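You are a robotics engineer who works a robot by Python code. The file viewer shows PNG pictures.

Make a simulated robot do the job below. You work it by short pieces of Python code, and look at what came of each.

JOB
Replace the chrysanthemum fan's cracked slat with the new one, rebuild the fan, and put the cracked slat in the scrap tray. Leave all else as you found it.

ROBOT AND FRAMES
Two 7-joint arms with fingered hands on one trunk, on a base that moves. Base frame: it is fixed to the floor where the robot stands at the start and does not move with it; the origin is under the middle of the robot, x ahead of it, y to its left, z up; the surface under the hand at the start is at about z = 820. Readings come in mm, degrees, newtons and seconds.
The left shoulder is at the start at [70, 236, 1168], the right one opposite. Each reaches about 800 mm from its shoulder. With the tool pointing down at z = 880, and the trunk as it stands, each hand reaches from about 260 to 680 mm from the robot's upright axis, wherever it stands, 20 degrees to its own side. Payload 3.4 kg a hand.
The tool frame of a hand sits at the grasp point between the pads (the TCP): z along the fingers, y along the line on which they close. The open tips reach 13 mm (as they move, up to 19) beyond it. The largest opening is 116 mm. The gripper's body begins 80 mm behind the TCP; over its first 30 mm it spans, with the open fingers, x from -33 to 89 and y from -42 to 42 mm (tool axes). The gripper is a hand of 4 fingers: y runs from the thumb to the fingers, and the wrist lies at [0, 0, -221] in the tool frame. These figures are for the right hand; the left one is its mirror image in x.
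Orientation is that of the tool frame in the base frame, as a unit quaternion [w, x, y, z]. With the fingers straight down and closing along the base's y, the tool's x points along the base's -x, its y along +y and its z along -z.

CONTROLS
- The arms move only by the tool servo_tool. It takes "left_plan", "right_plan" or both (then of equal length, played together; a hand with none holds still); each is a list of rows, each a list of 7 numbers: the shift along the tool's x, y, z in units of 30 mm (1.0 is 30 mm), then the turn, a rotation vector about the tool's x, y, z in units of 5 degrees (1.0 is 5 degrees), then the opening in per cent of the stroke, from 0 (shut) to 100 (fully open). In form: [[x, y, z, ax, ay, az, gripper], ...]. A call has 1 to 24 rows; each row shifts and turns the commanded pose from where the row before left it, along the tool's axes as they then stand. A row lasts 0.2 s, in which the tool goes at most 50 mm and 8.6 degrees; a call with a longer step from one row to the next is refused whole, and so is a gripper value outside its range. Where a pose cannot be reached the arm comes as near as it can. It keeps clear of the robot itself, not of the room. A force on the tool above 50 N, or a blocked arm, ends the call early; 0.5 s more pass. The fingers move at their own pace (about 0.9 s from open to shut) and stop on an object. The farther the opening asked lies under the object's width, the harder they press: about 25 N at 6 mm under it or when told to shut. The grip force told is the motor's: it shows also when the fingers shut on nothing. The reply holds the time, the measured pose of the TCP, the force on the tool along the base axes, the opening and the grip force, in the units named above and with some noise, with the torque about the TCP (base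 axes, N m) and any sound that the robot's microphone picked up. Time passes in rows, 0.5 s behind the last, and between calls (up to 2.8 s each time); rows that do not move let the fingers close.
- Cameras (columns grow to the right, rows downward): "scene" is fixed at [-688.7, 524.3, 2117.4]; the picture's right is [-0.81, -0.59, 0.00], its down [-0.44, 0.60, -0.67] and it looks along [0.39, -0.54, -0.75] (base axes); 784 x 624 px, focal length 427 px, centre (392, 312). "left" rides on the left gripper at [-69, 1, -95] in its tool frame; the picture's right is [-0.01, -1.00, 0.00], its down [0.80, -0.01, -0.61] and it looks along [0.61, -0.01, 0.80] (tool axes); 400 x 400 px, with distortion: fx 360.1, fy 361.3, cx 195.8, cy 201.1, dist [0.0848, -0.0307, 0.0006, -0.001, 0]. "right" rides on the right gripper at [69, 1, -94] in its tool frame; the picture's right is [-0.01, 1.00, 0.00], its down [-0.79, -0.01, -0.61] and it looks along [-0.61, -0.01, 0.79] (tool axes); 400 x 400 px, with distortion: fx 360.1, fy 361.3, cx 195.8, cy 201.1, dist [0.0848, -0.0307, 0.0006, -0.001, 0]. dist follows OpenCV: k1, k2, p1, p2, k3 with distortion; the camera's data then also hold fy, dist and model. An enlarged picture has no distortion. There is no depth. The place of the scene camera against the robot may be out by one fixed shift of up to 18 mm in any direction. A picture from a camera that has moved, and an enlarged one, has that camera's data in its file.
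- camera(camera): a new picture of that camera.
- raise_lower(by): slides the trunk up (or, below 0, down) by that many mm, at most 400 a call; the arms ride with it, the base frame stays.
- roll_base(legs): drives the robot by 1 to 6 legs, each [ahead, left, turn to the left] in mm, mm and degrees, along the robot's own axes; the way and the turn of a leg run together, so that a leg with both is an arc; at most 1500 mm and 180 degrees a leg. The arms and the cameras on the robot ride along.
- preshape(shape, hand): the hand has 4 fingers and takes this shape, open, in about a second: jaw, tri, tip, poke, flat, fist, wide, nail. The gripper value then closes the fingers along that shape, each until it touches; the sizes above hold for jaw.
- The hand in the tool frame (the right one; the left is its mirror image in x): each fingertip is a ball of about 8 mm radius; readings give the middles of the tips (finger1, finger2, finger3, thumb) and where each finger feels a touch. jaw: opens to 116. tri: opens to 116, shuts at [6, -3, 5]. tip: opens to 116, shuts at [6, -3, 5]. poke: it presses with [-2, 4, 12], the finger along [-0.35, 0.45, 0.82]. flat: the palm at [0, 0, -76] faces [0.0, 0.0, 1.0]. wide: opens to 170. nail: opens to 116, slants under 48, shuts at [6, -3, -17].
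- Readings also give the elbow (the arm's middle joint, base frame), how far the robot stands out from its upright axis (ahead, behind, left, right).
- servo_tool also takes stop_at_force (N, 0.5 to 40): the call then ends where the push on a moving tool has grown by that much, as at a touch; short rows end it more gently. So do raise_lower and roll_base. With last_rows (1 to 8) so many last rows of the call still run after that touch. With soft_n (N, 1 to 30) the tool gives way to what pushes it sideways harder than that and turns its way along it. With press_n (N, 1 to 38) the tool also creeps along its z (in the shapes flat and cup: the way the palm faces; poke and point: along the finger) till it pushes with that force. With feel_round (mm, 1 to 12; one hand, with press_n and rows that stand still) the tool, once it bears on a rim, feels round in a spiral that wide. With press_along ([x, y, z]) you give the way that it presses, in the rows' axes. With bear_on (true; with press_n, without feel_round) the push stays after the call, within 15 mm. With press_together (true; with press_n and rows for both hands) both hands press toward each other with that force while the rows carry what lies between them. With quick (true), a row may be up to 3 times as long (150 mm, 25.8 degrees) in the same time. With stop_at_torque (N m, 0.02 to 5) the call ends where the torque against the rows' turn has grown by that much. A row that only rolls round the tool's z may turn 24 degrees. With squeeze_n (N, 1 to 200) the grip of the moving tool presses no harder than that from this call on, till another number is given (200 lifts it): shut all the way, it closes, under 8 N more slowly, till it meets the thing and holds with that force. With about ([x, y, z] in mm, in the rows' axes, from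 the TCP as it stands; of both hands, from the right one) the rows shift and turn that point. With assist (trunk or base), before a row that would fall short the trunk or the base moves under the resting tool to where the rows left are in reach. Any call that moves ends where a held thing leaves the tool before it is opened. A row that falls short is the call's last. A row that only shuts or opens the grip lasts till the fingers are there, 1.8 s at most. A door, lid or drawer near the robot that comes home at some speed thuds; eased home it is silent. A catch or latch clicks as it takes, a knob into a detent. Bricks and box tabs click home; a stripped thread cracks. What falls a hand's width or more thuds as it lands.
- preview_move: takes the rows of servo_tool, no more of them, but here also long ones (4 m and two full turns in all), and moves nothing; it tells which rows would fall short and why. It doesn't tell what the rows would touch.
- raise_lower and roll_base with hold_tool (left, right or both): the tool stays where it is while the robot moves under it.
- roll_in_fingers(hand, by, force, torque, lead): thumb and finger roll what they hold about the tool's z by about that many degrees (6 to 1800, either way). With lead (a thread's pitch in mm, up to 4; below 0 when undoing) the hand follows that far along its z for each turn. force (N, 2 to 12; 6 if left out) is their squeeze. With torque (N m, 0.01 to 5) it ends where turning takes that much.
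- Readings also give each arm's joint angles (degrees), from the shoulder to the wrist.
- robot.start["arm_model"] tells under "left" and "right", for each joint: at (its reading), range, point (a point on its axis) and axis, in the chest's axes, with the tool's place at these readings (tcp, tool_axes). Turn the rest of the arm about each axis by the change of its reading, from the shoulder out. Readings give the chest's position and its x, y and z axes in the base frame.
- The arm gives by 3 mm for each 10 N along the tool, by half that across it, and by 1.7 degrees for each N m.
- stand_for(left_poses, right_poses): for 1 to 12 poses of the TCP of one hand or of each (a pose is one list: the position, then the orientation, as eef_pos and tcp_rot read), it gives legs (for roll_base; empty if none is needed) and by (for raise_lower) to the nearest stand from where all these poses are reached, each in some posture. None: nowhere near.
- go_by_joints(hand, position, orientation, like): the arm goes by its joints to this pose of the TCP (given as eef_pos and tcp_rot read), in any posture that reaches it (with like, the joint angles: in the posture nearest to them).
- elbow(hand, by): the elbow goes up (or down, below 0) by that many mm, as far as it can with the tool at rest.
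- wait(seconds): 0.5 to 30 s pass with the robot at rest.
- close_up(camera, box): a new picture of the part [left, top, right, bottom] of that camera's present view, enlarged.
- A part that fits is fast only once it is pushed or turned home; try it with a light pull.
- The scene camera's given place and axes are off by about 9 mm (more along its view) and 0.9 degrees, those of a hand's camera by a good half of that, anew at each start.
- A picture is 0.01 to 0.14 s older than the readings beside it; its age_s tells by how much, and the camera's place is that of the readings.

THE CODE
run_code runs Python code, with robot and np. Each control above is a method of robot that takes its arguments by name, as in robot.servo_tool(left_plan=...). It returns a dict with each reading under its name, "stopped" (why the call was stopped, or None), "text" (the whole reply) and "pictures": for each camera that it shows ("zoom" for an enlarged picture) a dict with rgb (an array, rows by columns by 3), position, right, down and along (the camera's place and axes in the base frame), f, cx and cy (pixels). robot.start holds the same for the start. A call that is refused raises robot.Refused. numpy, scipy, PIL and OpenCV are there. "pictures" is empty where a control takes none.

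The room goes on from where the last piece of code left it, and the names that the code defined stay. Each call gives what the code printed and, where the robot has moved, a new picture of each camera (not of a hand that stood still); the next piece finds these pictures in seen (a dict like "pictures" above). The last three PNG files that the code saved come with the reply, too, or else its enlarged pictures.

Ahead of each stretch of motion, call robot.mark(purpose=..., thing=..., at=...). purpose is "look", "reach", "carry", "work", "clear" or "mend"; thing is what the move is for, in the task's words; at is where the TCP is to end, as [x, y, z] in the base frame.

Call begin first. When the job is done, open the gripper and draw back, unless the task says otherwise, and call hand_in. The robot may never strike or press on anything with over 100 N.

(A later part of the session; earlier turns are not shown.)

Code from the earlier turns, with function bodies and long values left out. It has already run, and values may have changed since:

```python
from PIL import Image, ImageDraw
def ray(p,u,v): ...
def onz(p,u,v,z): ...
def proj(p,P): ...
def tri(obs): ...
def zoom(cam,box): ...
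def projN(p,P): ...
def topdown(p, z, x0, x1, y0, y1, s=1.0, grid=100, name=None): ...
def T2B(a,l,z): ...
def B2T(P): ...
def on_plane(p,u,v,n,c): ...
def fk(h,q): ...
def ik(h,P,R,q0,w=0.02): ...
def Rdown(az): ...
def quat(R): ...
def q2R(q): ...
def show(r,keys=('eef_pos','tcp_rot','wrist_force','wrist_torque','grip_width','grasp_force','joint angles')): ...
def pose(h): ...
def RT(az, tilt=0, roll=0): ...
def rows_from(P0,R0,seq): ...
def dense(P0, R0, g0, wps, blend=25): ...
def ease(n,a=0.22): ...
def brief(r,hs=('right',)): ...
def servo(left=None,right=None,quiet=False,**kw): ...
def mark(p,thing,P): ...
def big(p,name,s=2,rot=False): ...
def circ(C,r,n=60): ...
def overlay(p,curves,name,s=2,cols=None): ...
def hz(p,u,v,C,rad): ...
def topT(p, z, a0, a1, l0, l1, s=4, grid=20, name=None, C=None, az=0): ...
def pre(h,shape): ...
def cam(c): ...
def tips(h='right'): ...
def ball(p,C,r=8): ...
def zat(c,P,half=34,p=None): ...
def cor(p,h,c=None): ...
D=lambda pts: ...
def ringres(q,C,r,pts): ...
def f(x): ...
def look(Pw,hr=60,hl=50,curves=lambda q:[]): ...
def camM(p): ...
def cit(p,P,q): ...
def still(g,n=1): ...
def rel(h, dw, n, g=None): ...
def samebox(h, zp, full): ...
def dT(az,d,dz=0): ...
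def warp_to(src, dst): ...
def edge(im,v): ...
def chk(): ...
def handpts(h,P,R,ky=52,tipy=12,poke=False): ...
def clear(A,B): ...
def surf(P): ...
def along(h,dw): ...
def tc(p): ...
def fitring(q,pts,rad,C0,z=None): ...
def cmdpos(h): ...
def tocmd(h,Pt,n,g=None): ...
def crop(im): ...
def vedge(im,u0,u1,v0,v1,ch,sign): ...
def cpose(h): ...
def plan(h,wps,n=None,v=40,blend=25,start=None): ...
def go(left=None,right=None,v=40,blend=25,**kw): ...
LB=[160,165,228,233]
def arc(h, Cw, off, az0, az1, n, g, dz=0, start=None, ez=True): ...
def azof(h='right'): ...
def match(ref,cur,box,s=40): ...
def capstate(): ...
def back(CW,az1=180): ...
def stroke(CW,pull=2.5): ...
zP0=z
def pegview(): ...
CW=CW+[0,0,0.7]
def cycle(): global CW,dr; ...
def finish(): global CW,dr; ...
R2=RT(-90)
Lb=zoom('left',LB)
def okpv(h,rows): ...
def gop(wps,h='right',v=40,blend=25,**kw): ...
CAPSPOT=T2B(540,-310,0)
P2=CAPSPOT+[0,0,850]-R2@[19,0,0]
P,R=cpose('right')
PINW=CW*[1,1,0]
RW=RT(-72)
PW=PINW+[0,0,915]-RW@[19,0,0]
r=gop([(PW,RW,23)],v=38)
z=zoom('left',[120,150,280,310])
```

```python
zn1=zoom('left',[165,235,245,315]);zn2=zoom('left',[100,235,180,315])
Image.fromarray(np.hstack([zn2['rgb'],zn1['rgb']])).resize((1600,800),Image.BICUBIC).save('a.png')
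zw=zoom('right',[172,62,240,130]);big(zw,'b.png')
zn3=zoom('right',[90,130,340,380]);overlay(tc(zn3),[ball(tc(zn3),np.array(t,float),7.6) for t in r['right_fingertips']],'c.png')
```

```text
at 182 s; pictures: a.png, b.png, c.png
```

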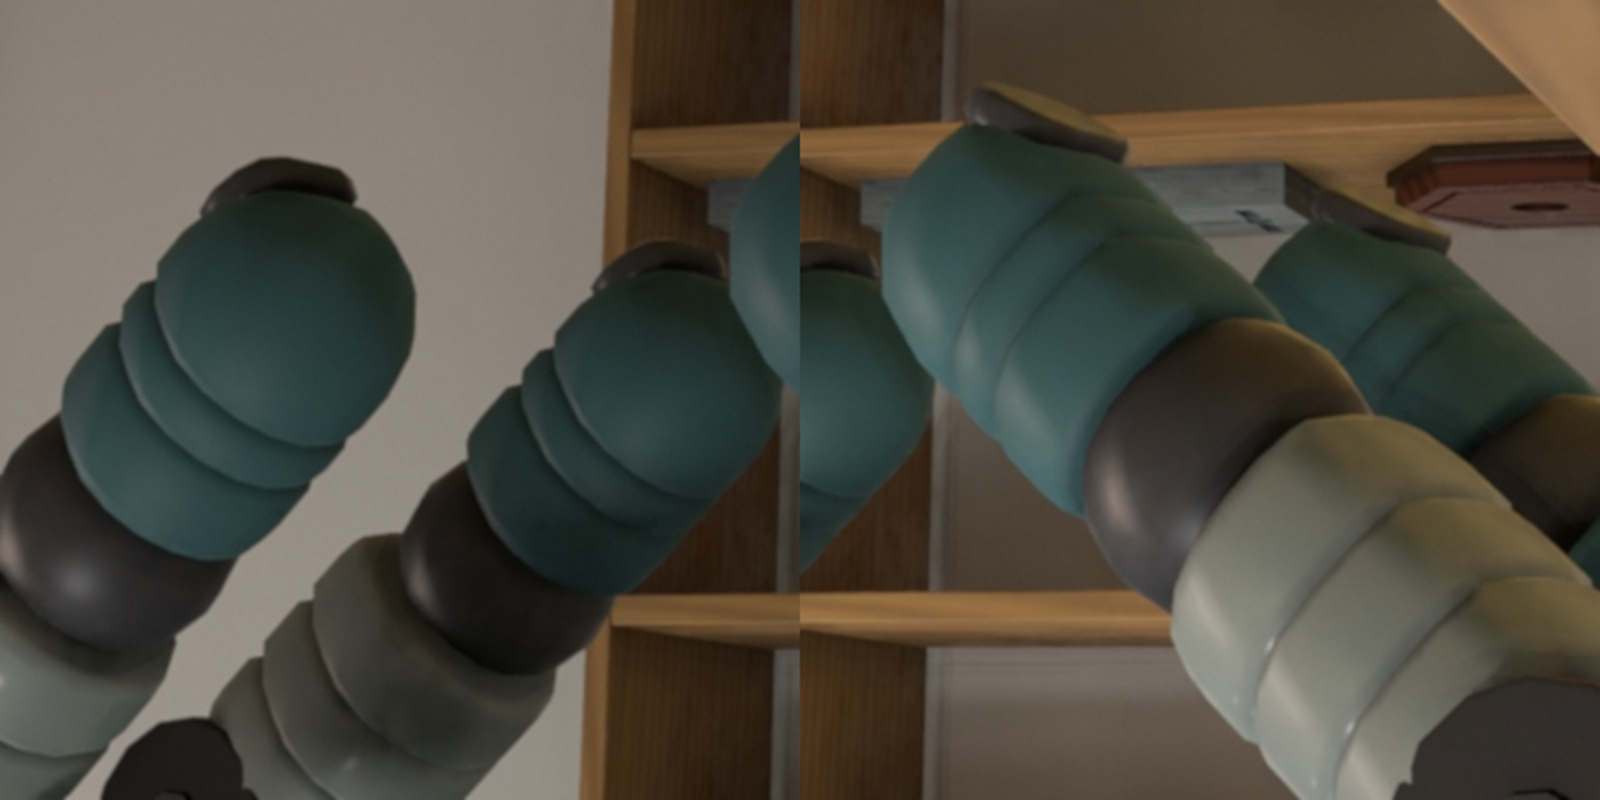

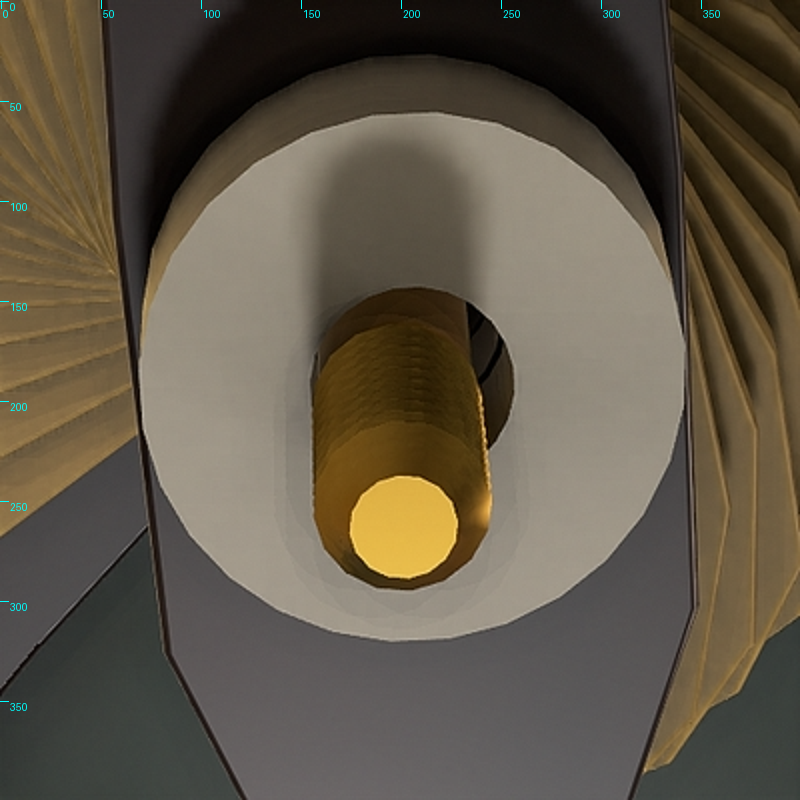

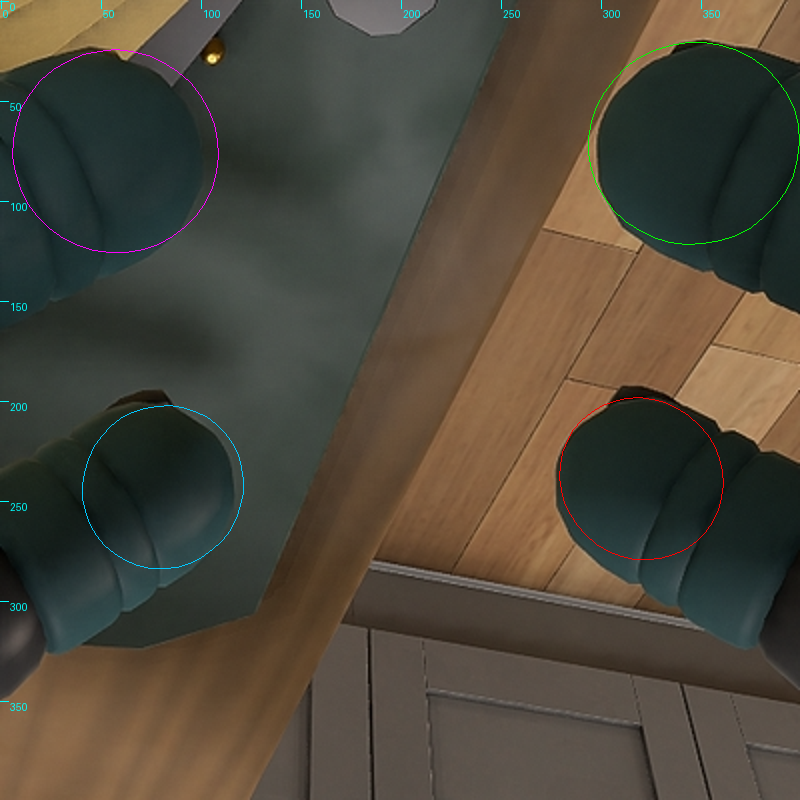

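```python
C,e=fitring(tc(zw),D([(140,378),(686,368),(415,112),(405,641)]),8.03,np.array([19,0,32.]));print(C,e)
P,R=pose('right');Wt=P+R@C;print('washer top',B2T(Wt),B2T(cmdpos('right')))
Cp,e=fitring(tc(zw),D([(350,527),(458,526),(405,475),(403,578)]),1.5,np.array([19,0,23.]),z=C[2]-9.0);print('pin top',Cp,B2T(P+R@Cp),e)
TGW=np.array([19.2,0,-16.3])
d=C-TGW;print(d)
mark('reach','washer',P+R@d)
r=gop([(cmdpos('right')+R@d,R,21)],v=12)
zw=zoom('right',[160,120,270,230]);overlay(tc(zw),[circ(TGW,8.03)],'a.png')
z=zoom('left',[140,150,250,260]);big(z,'b.png')
```

```text
[19.93 -0.82 30.96] [-0. -0.  0.  0.]
washer top [456.25  17.28 884.19] [450.12  36.16 913.85]
pin top [19.5  -1.37 21.96] [456.6   17.87 893.19] [0.   0.   0.01 0.01]
[ 0.73 -0.82 47.26]
right T [450.91  36.   867.2 ] az -72.3 zax [ 0.  0. -1.] F [-0.9, -0.7, -0.6] w 25.3 gf 0.1 q [86.3, -7.7, -102.7, 106.7, -97.5, 79.4, 97.4]
t 183.6 stopped: None ["right joints allow a turn about the tool's z of: [90.0, -270.0]"]
at 184 s; pictures: scene, right, a.png, b.png
```

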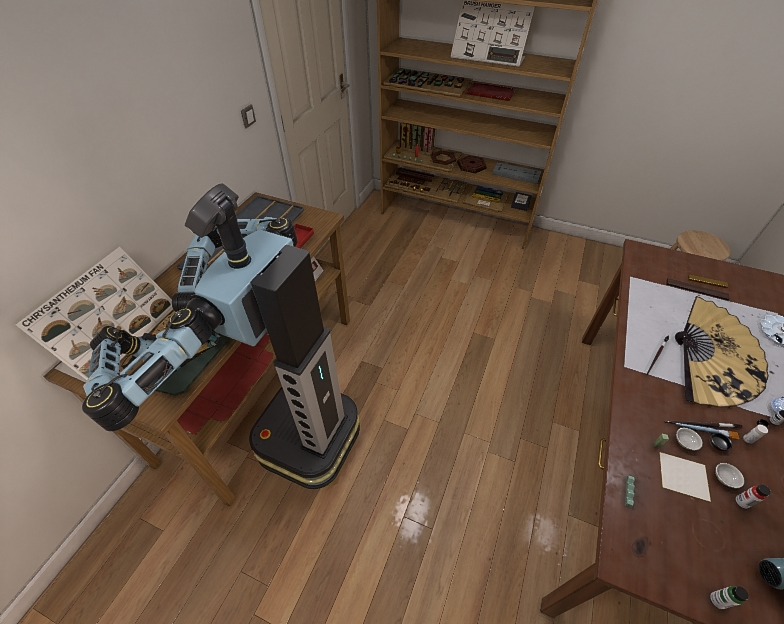

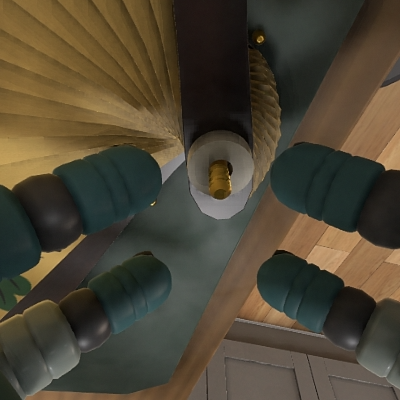

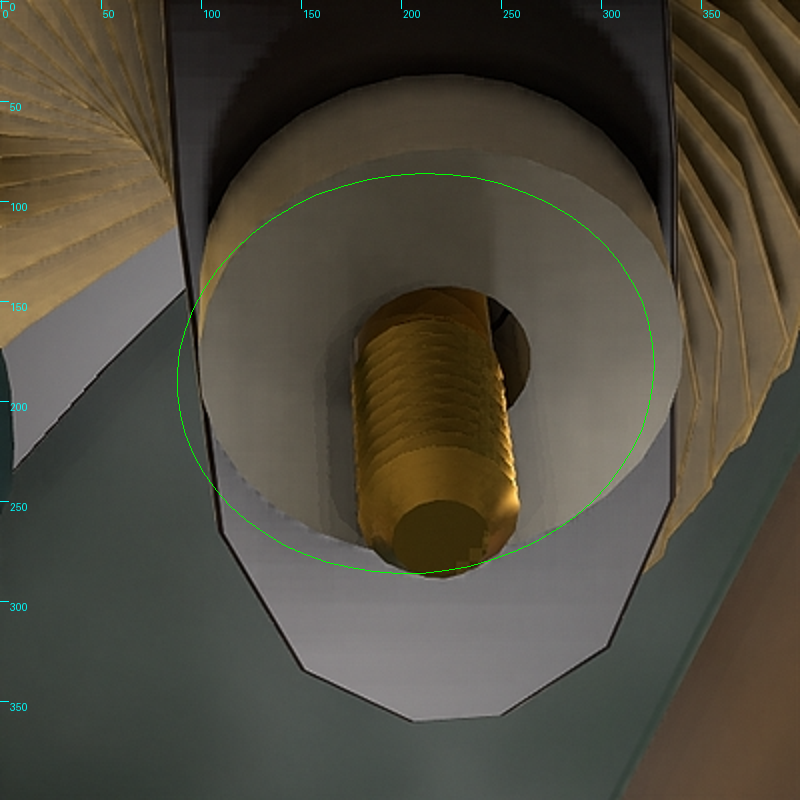

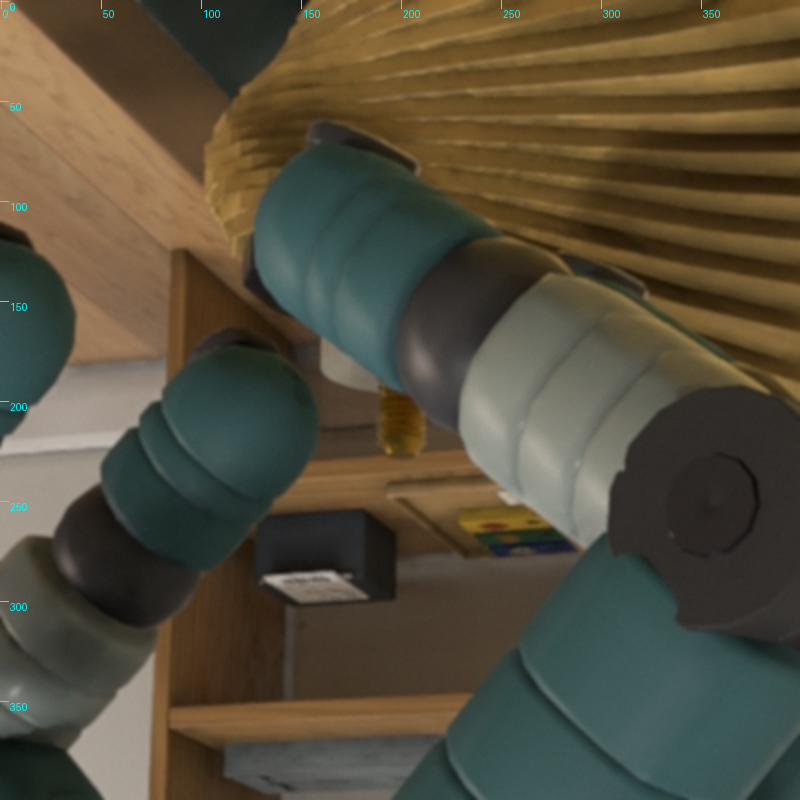

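```python
mark('carry','washer',pose('right')[0]+[0,0,25])
r=servo(right=[[0.7/30,0.5/30,0,0,0,0,21]]+still(0,2),squeeze_n=4);print(r['right_fingertips'])
za=zoom('right',[160,120,270,230])
r=servo(right=rel('right',[0,0,5],2));print(r['right_fingertips'])
zb=zoom('right',[160,120,270,230]);z=zoom('left',[140,150,250,260])
Image.fromarray(np.hstack([za['rgb'],zb['rgb'],z['rgb']])).resize((1950,650),Image.BICUBIC).save('a.png')
```

```text
right T [450.45  35.29 867.4 ] az -72.3 zax [ 0.  0. -1.] F [-0.6, 0.6, 0.5] w 7.4 gf 2.4 q [86.4, -7.5, -102.7, 107.0, -97.5, 79.4, 97.4]
t 185.2 stopped: None ['right_touch: [[17.3, 7.8, -14.8], -, -, [19.6, -7.4, -13.6]]', "right joints allow a turn about the tool's z of: [90.0, -270.0]"]
[[18.7, 13.9, -17.6], [-18.3, 6.9, -17.9], [-19.4, -6.6, -17.9], [19.5, -13.2, -18.0]]
right T [452.17  36.13 872.2 ] az -72.3 zax [ 0.  0. -1.] F [1.1, -1.5, 6.1] w 0.2 gf 1.5 q [86.8, -7.4, -102.0, 107.2, -96.9, 79.9, 97.3]
t 186.4 stopped: stopped in row 2 (right hand): the held thing left the tool; the commanded pose is now the measured one ["right joints allow a turn about the tool's z of: [90.0, -270.0]", 'stopped in row 2 (right hand): the held thing left the tool; the commanded pose is now the measured one']
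[[19.2, 8.3, -18.5], [-18.3, 7.0, -16.0], [-18.4, -7.2, -14.9], [18.6, -8.5, -16.9]]
at 186 s; pictures: scene, right, a.png
```

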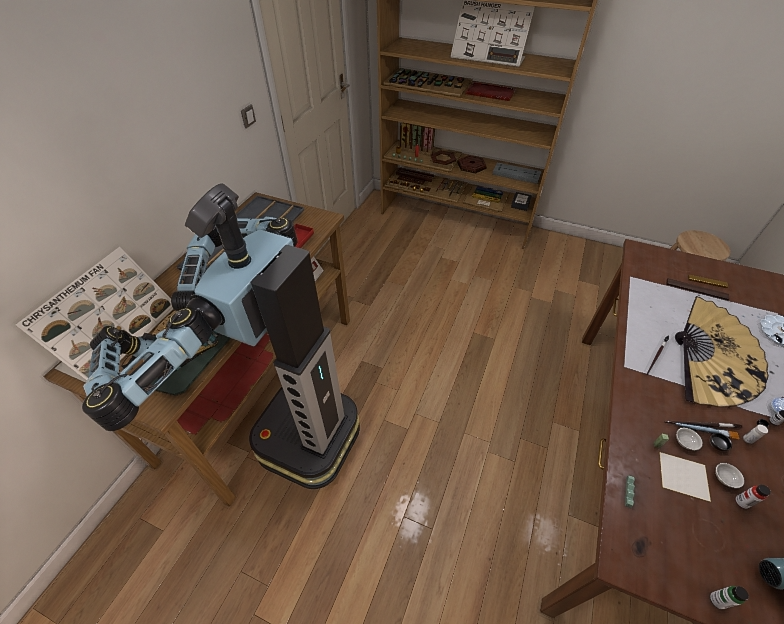

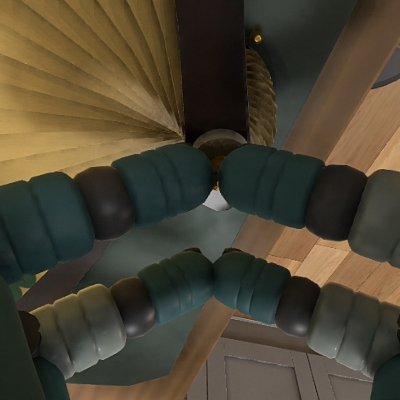

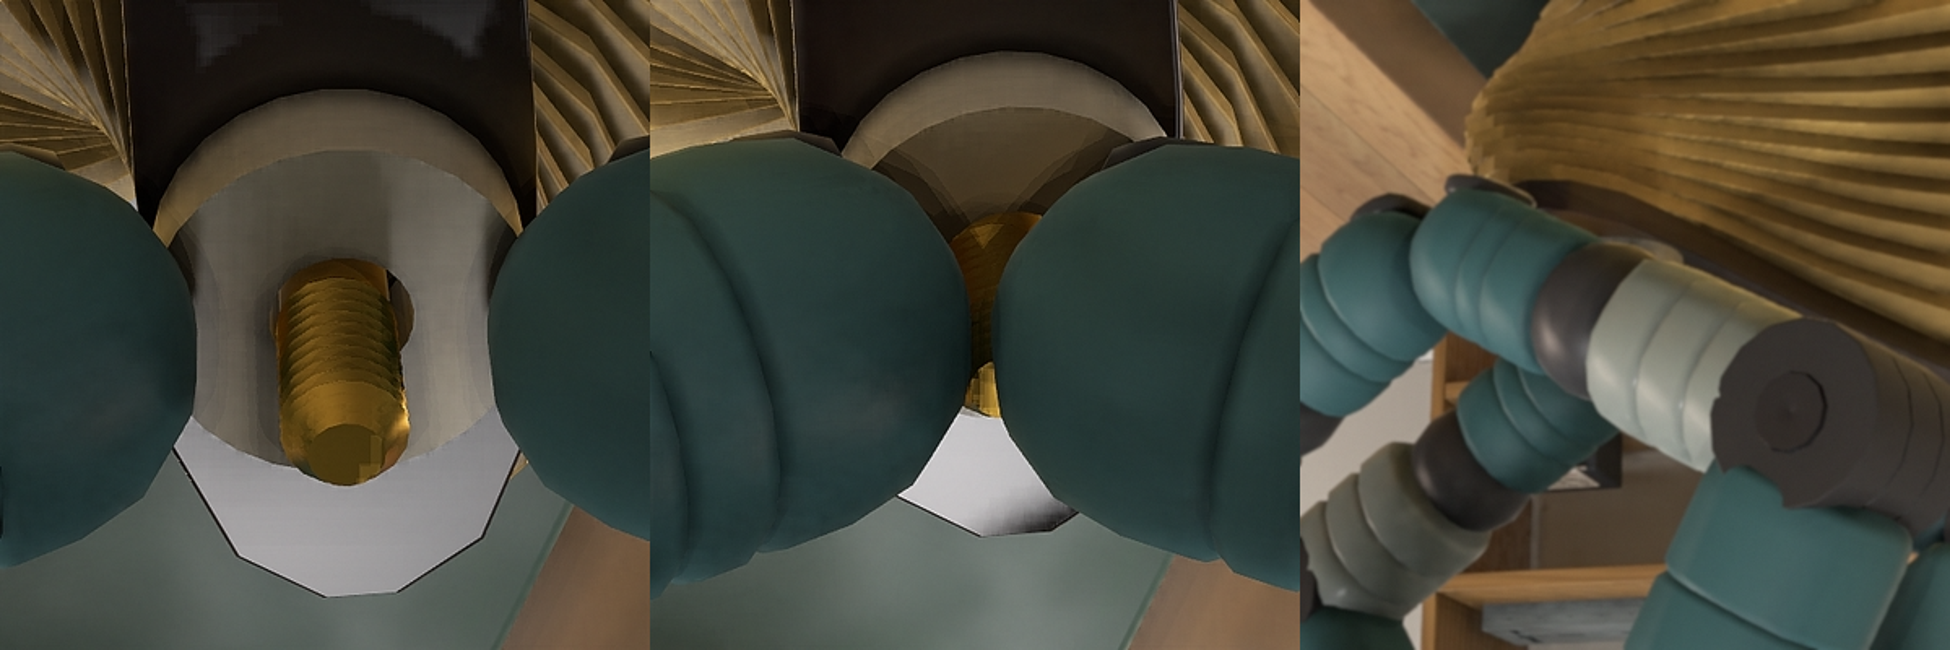

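```python
mark('mend','washer',T2B(450.6,35.5,863.3))
r=servo(right=still(21,1),quiet=True)
r=servo(right=tocmd('right',T2B(450.7,35.4,863.0),3))
TGW=np.array([19.2,0,-20.3])
zw=zoom('right',[160,130,270,240]);overlay(tc(zw),[circ(TGW,8.03)],'a.png')
z=zoom('left',[140,150,250,260]);big(z,'b.png')
```

```text
right T [451.38  35.8  863.4 ] az -72.3 zax [ 0.  0. -1.] F [0.2, -0.6, 0.4] w 24.3 gf 0.0 q [86.0, -7.5, -103.3, 106.8, -97.9, 79.0, 97.4]
t 188.3 stopped: None ["right joints allow a turn about the tool's z of: [90.0, -270.0]"]
at 188 s; pictures: scene, right, a.png, b.png
```

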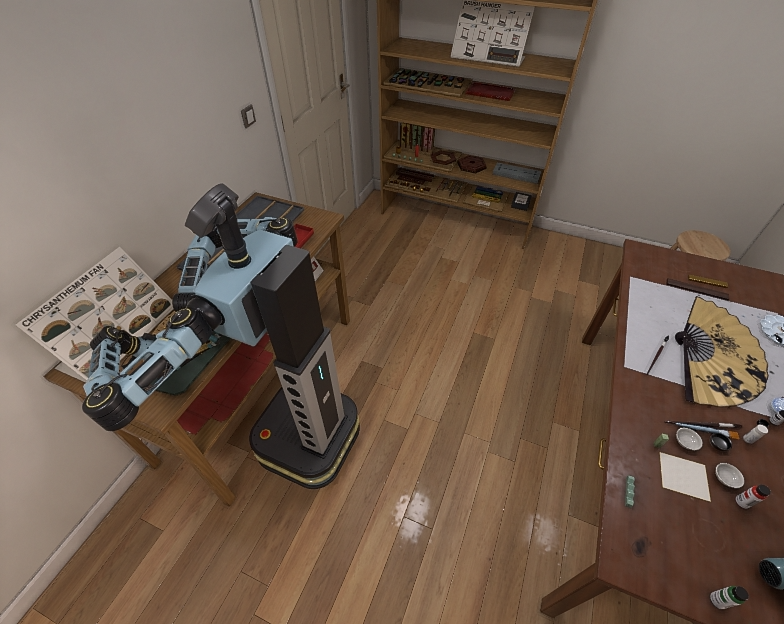

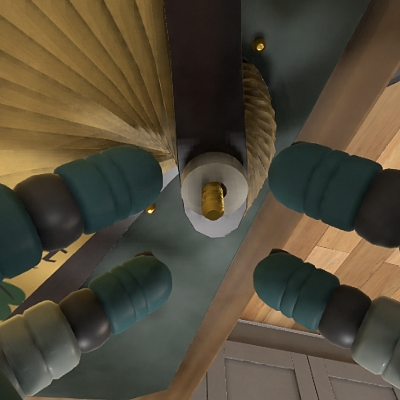

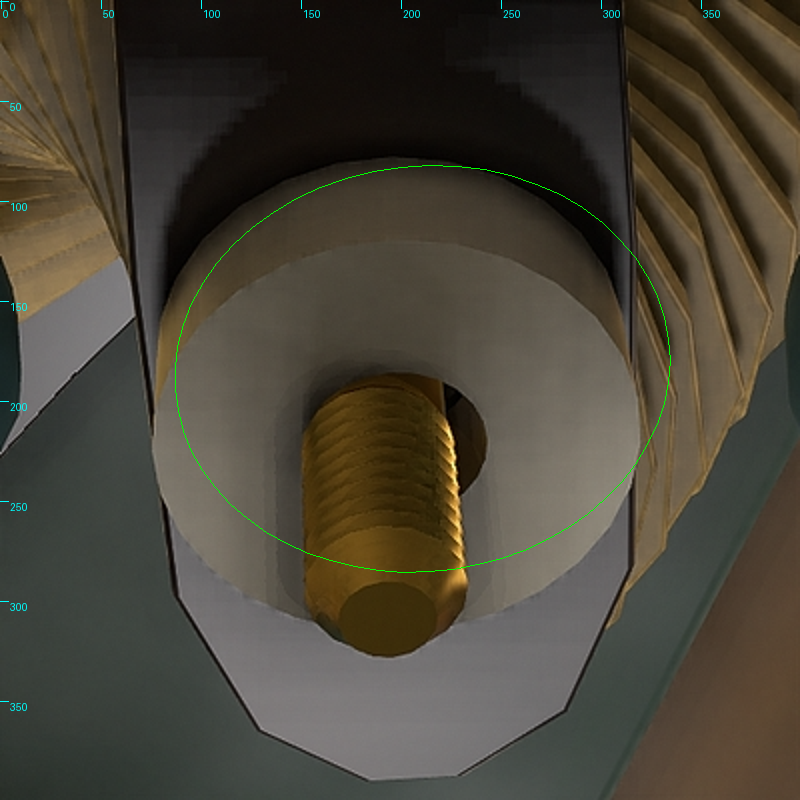

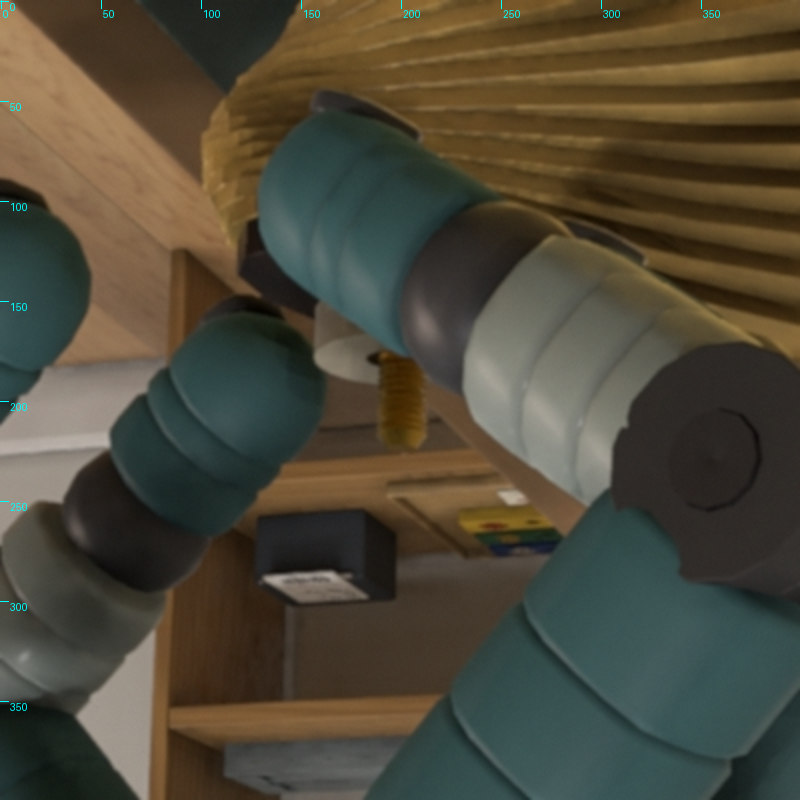

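```python
C,e=fitring(tc(zw),D([(153,445),(639,437),(402,240)]),8.25,np.array([17,0,-19.]));print(C,e)
d=C-np.array([19.0,0.1,-18.6]);print(d)
r=servo(right=[[*(d/60).tolist(),0,0,0,21]]*2)
zw=zoom('right',[160,130,270,240]);overlay(tc(zw),[circ([19,0.1,-18.6],8.25)],'a.png')
```

```text
[ 15.18  -0.68 -18.47] [-0.  0. -0.]
[-3.82 -0.78  0.13]
right T [450.82  38.79 863.  ] az -72.3 zax [ 0.  0. -1.] F [-0.3, 0.9, -0.6] w 24.3 gf 0.1 q [85.9, -8.2, -103.2, 106.1, -97.9, 79.1, 97.4]
t 189.1 stopped: None ["right joints allow a turn about the tool's z of: [90.0, -270.0]"]
at 189 s; pictures: scene, a.png
```

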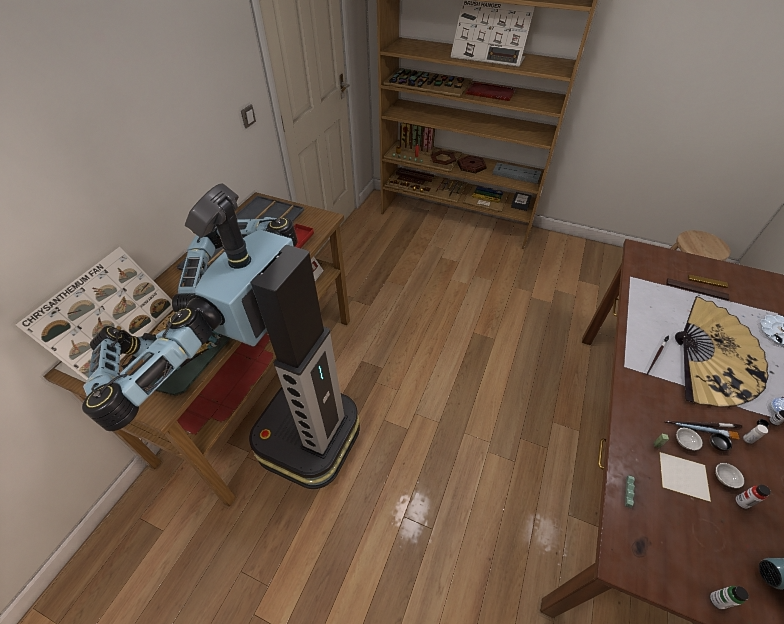

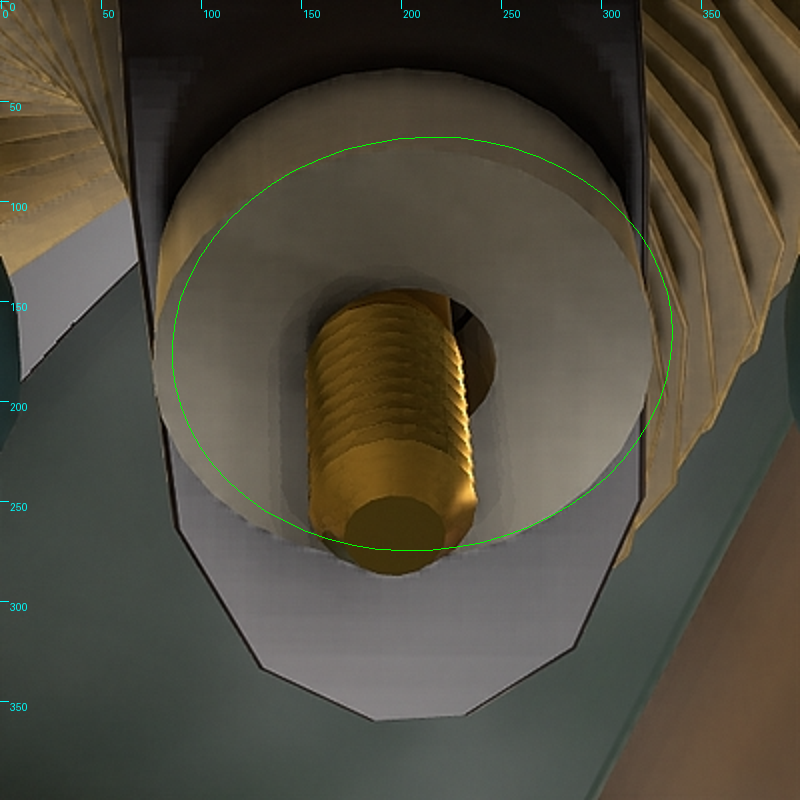

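```python
mark('carry','washer',pose('right')[0]+[0,0,25])
r=servo(right=still(0,2),squeeze_n=4);print(r['right_fingertips'])
za=zoom('right',[160,130,270,240])
tch=r.get('right_touch')
if tch and tch[0] and tch[3] and (tch[0][2]+tch[3][2])/2<-16.2:
    r=servo(right=rel('right',[0,0,5],2));print(r['right_fingertips'])
zb=zoom('right',[160,130,270,240]);z=zoom('left',[140,150,250,260])
Image.fromarray(np.hstack([za['rgb'],zb['rgb'],z['rgb']])).resize((1950,650),Image.BICUBIC).save('a.png')
```

```text
right T [449.72  38.01 864.8 ] az -72.2 zax [ 0.01  0.   -1.  ] F [0.8, 0.3, 4.2] w 5.4 gf 4.1 q [86.0, -8.3, -103.2, 106.2, -97.8, 79.2, 97.5]
t 190.5 stopped: None ['right_touch: [[14.3, 10.0, -8.2], -, -, [23.0, -9.0, -9.1]]', "right joints allow a turn about the tool's z of: [90.0, -270.0]"]
[[19.1, 13.0, -16.8], [-18.9, 6.2, -17.6], [-19.0, -7.5, -16.9], [19.3, -11.2, -18.2]]
at 192 s; pictures: scene, right, a.png
```

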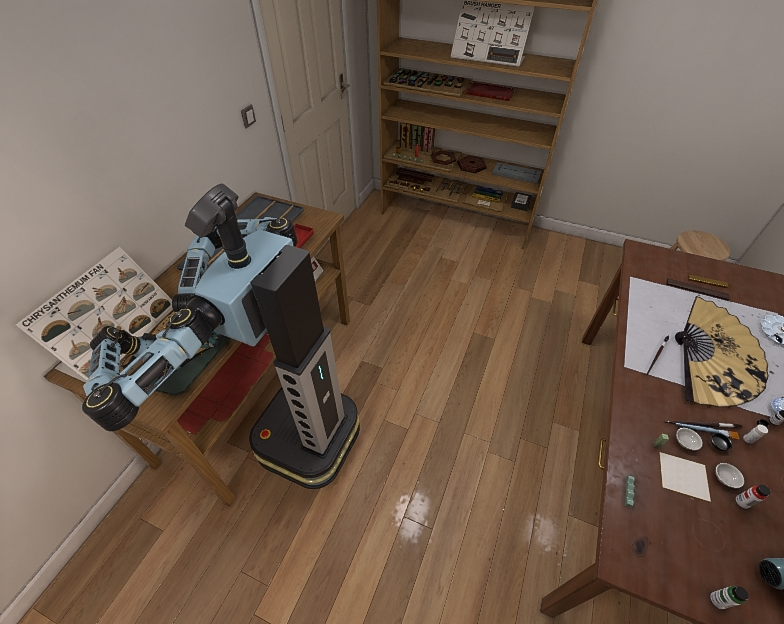

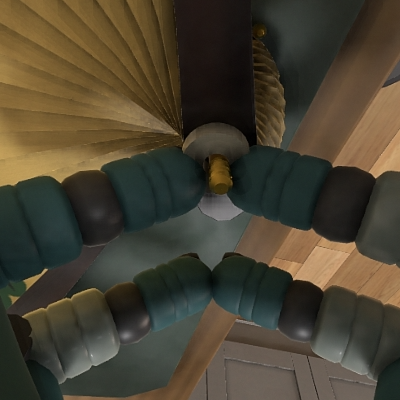

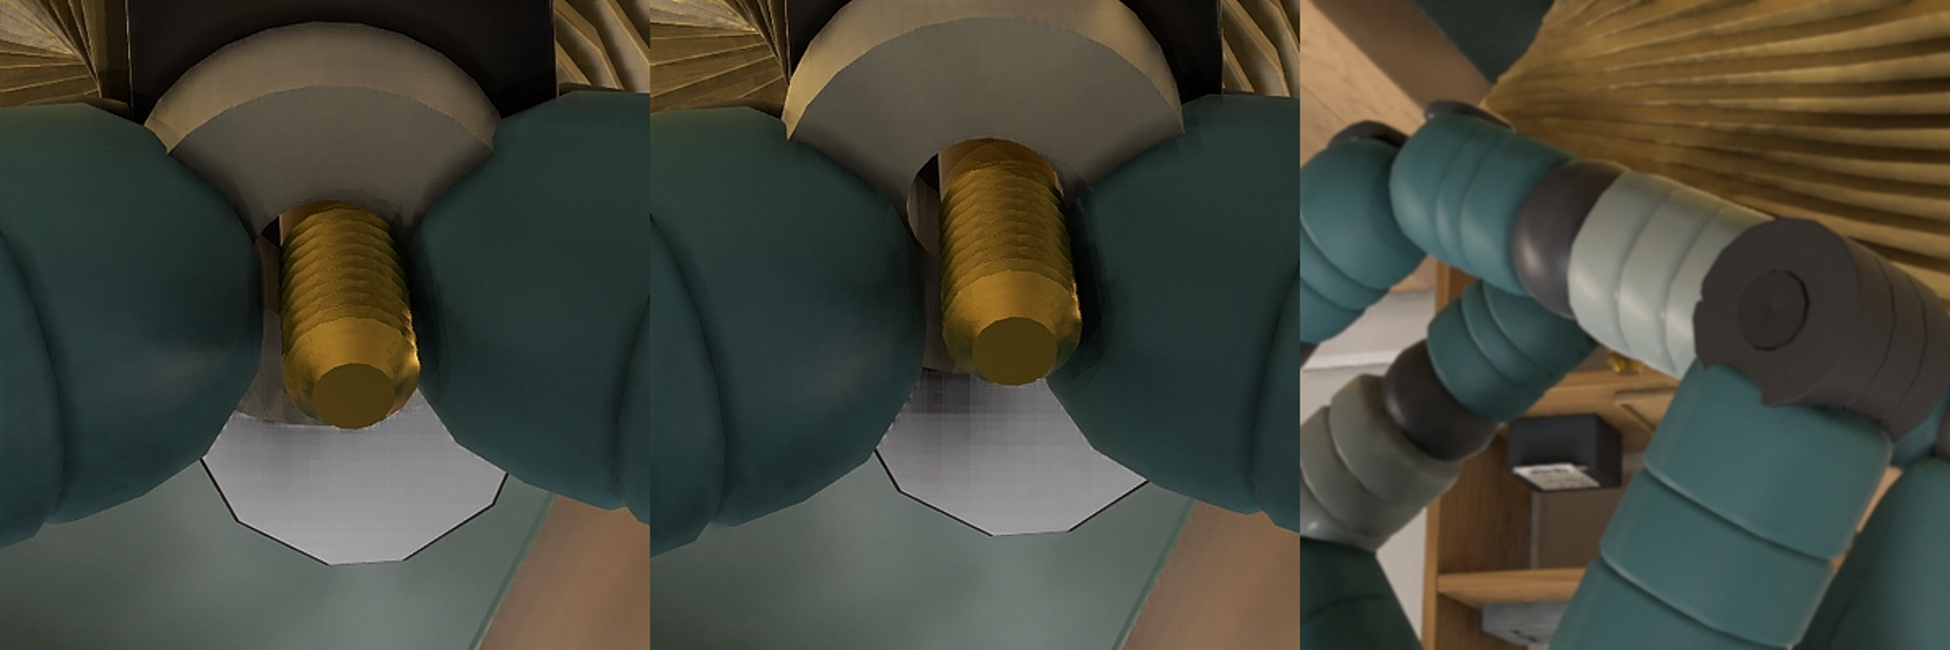

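```python
mark('mend','washer',pose('right')[0])
r=servo(right=still(21,1));print(B2T(cmdpos('right')))
zw=zoom('right',[160,120,270,230]);overlay(tc(zw),[circ([19,0.1,-18.6],8.25)],'a.png')
zP=zoom('left',[150,80,260,190]);Image.fromarray(np.hstack([zP0['rgb'],zP['rgb']])).resize((1400,700),Image.BICUBIC).save('b.png')
```

```text
right T [449.9   37.87 864.4 ] az -72.3 zax [ 0.01  0.   -1.  ] F [0.0, 0.2, 0.4] w 24.2 gf 0.0 q [85.9, -8.3, -103.2, 106.2, -97.9, 79.1, 97.5]
t 193.8 stopped: None ["right joints allow a turn about the tool's z of: [90.0, -270.0]"]
[449.6   39.41 863.17]
at 194 s; pictures: scene, right, a.png, b.png
```

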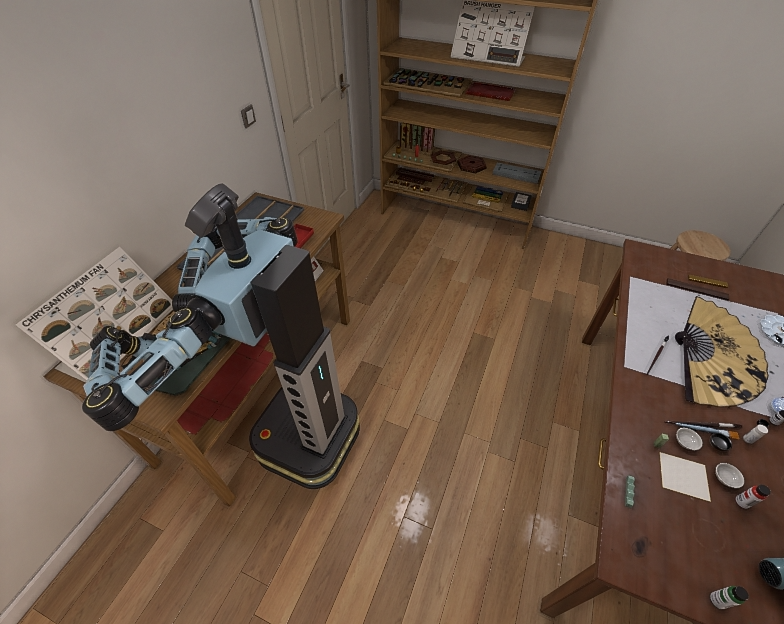

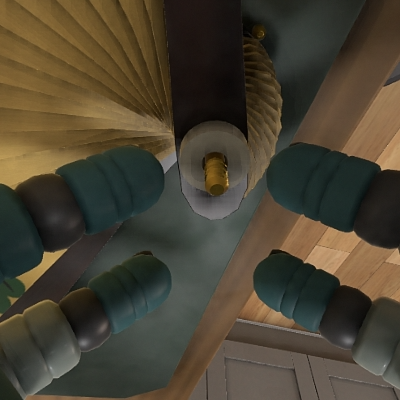

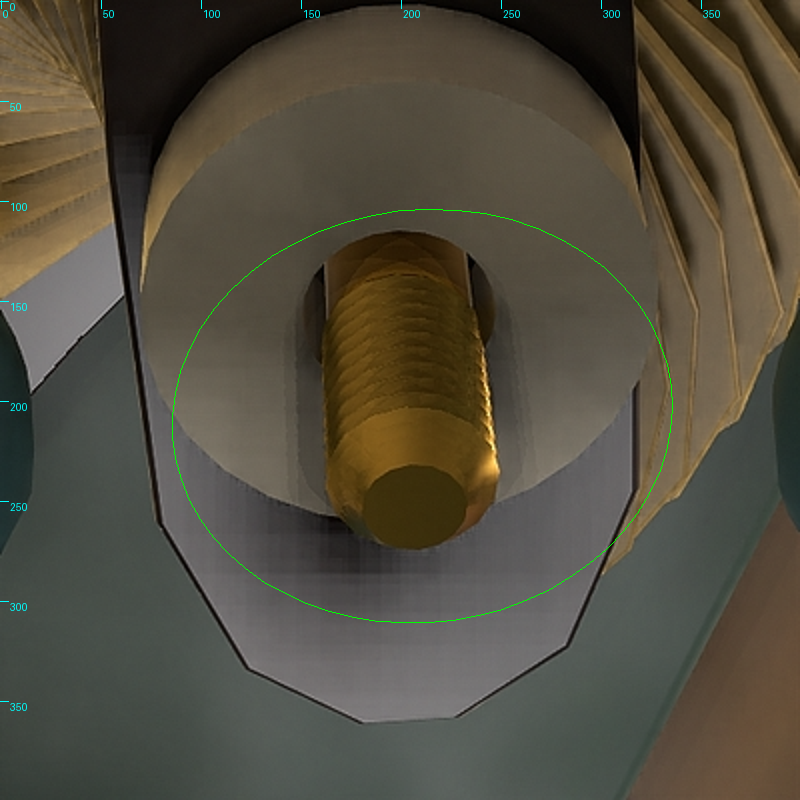

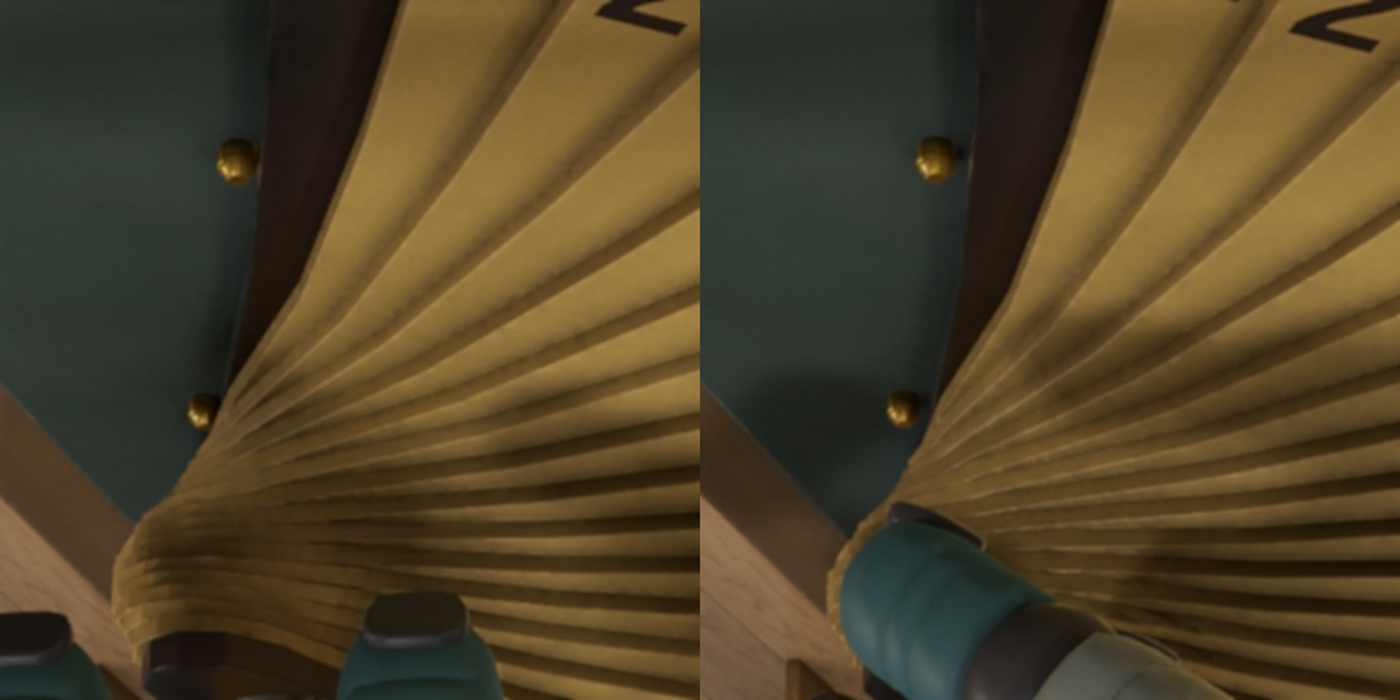

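```python
C,e=fitring(tc(zw),D([(139,305),(660,295),(403,82)]),8.25,np.array([23,0,-19.]));print(C,e)
P,R=pose('right');Wt=P+R@C;print(B2T(Wt))
TGW=np.array([19.0,0.0,-18.3])
tgt=Wt-RT(-72.3)@TGW;print(B2T(tgt))
r=servo(right=tocmd('right',tgt,2))
zw=zoom('right',[160,120,270,230]);overlay(tc(zw),[circ(TGW,8.25)],'a.png')
```

```text
[ 23.75  -0.8  -19.33] [-0.  0. -0.]
[457.75  15.47 883.77]
[451.97  33.57 865.47]
right T [452.34  33.22 864.  ] az -72.3 zax [ 0.01  0.   -1.  ] F [-0.3, 0.6, 0.2] w 24.3 gf 0.0 q [86.3, -7.1, -103.0, 107.2, -97.8, 79.2, 97.3]
t 194.5 stopped: None ["right joints allow a turn about the tool's z of: [90.0, -270.0]"]
at 195 s; pictures: scene, right, a.png
```

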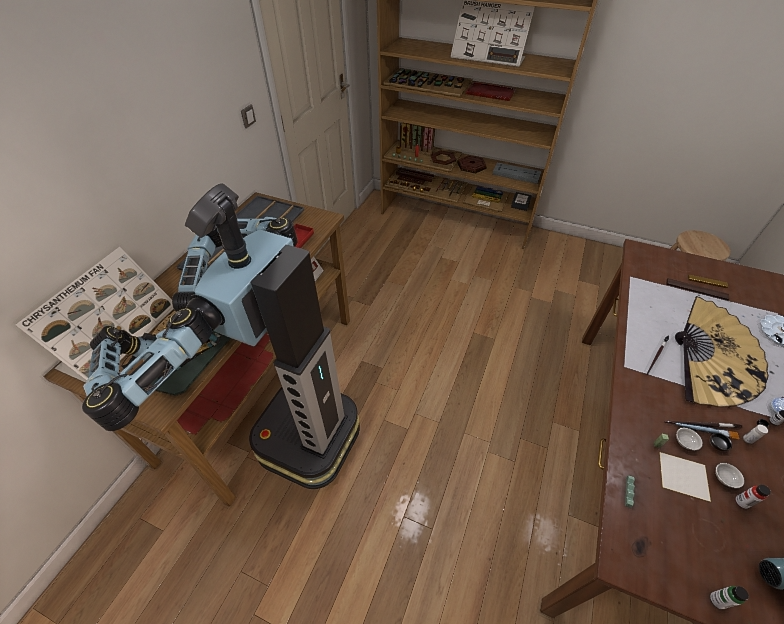

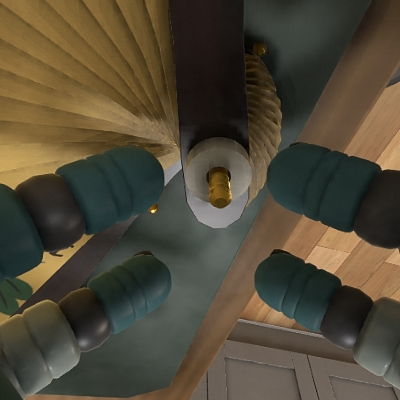

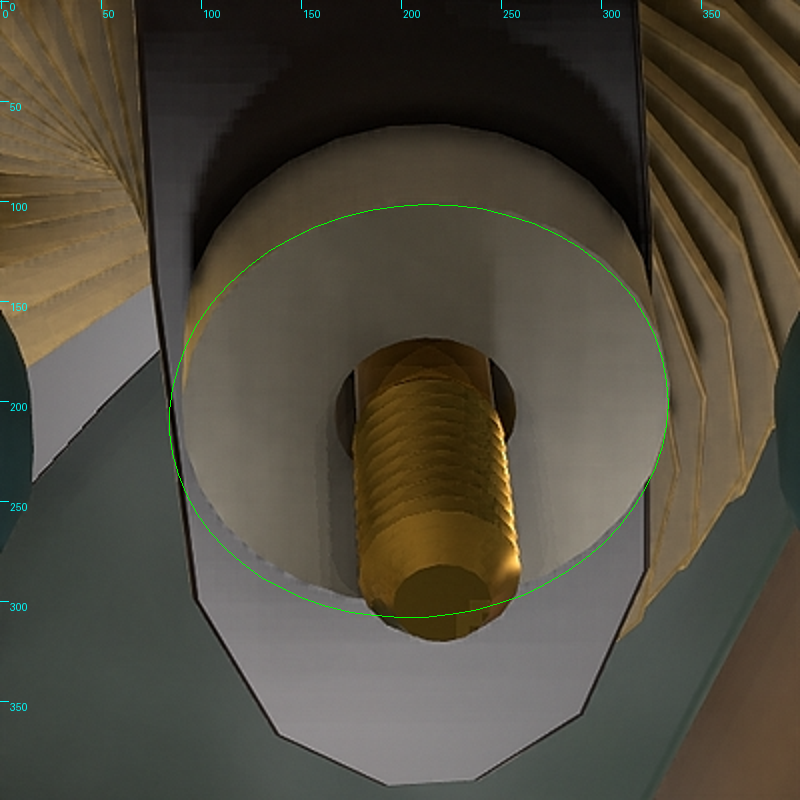

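```python
mark('carry','washer',pose('right')[0]+[0,0,25])
r=servo(right=[[0,0,0.6/30,0,0,0,21]]+still(10.5,3),squeeze_n=2);print(r['right_fingertips'])
za=zoom('right',[160,120,270,230]);big(za,'a.png')
```

```text
right T [452.31  32.62 865.7 ] az -72.3 zax [ 0.01  0.   -1.  ] F [-0.9, 0.8, 0.3] w 14.5 gf 2.0 q [86.3, -6.9, -103.1, 107.4, -97.8, 79.1, 97.3]
t 196.0 stopped: None ['right_touch: [[16.5, 8.2, -16.4], -, -, [17.4, -8.0, -16.8]]', "right joints allow a turn about the tool's z of: [90.0, -270.0]"]
[[18.3, 15.0, -18.2], [-19.4, 14.6, -17.7], [-18.3, -14.5, -17.6], [18.5, -14.7, -17.6]]
at 196 s; pictures: scene, right, a.png
```

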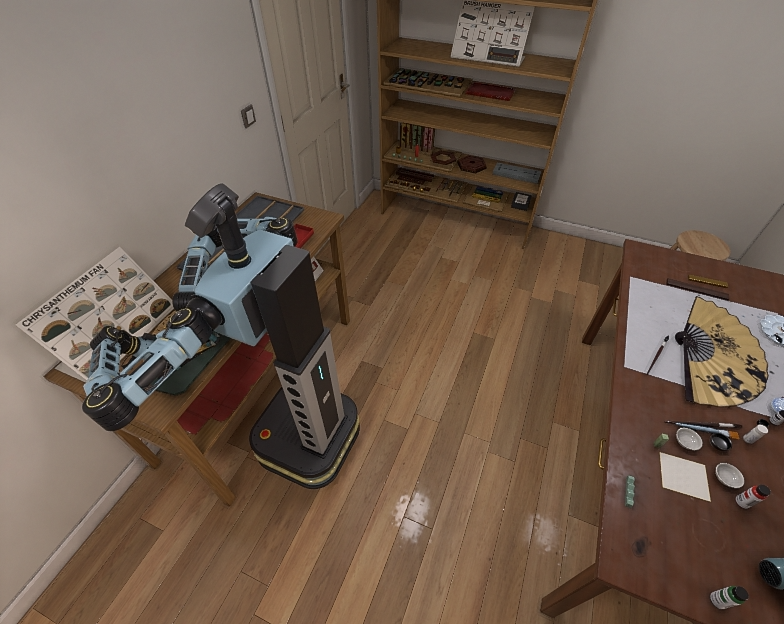

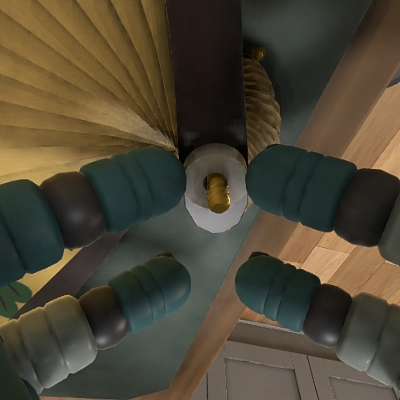

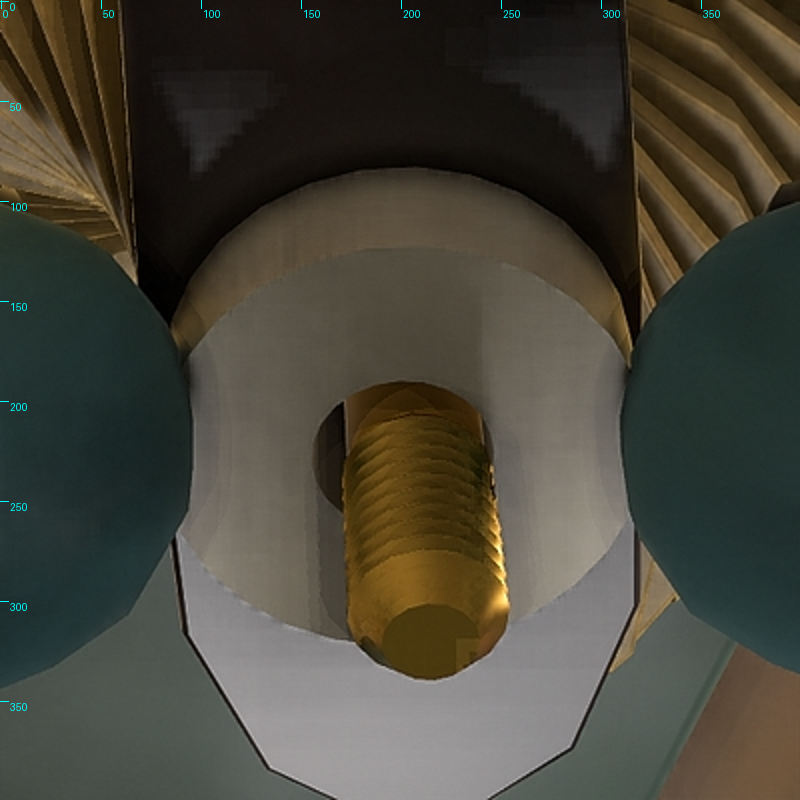

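```python
r=servo(right=still(17,1)+[[-1.1/30,0,0.8/30,0,0,0,17]]*2+still(10.5,3),squeeze_n=2);print(r['right_fingertips'])
za=zoom('right',[160,120,270,230]);overlay(tc(za),[circ(TGW,8.25)],'a.png')
```

```text
right T [451.3   35.92 864.1 ] az -72.3 zax [ 0.01  0.   -1.  ] F [0.0, -1.3, 0.0] w 13.3 gf 2.0 q [86.0, -7.6, -103.2, 106.7, -97.9, 79.0, 97.3]
t 198.6 stopped: None ["right joints allow a turn about the tool's z of: [90.0, -270.0]"]
[[18.6, 13.7, -17.4], [-19.4, 14.6, -17.7], [-19.5, -13.4, -17.6], [18.5, -14.7, -17.6]]
at 199 s; pictures: scene, a.png
```

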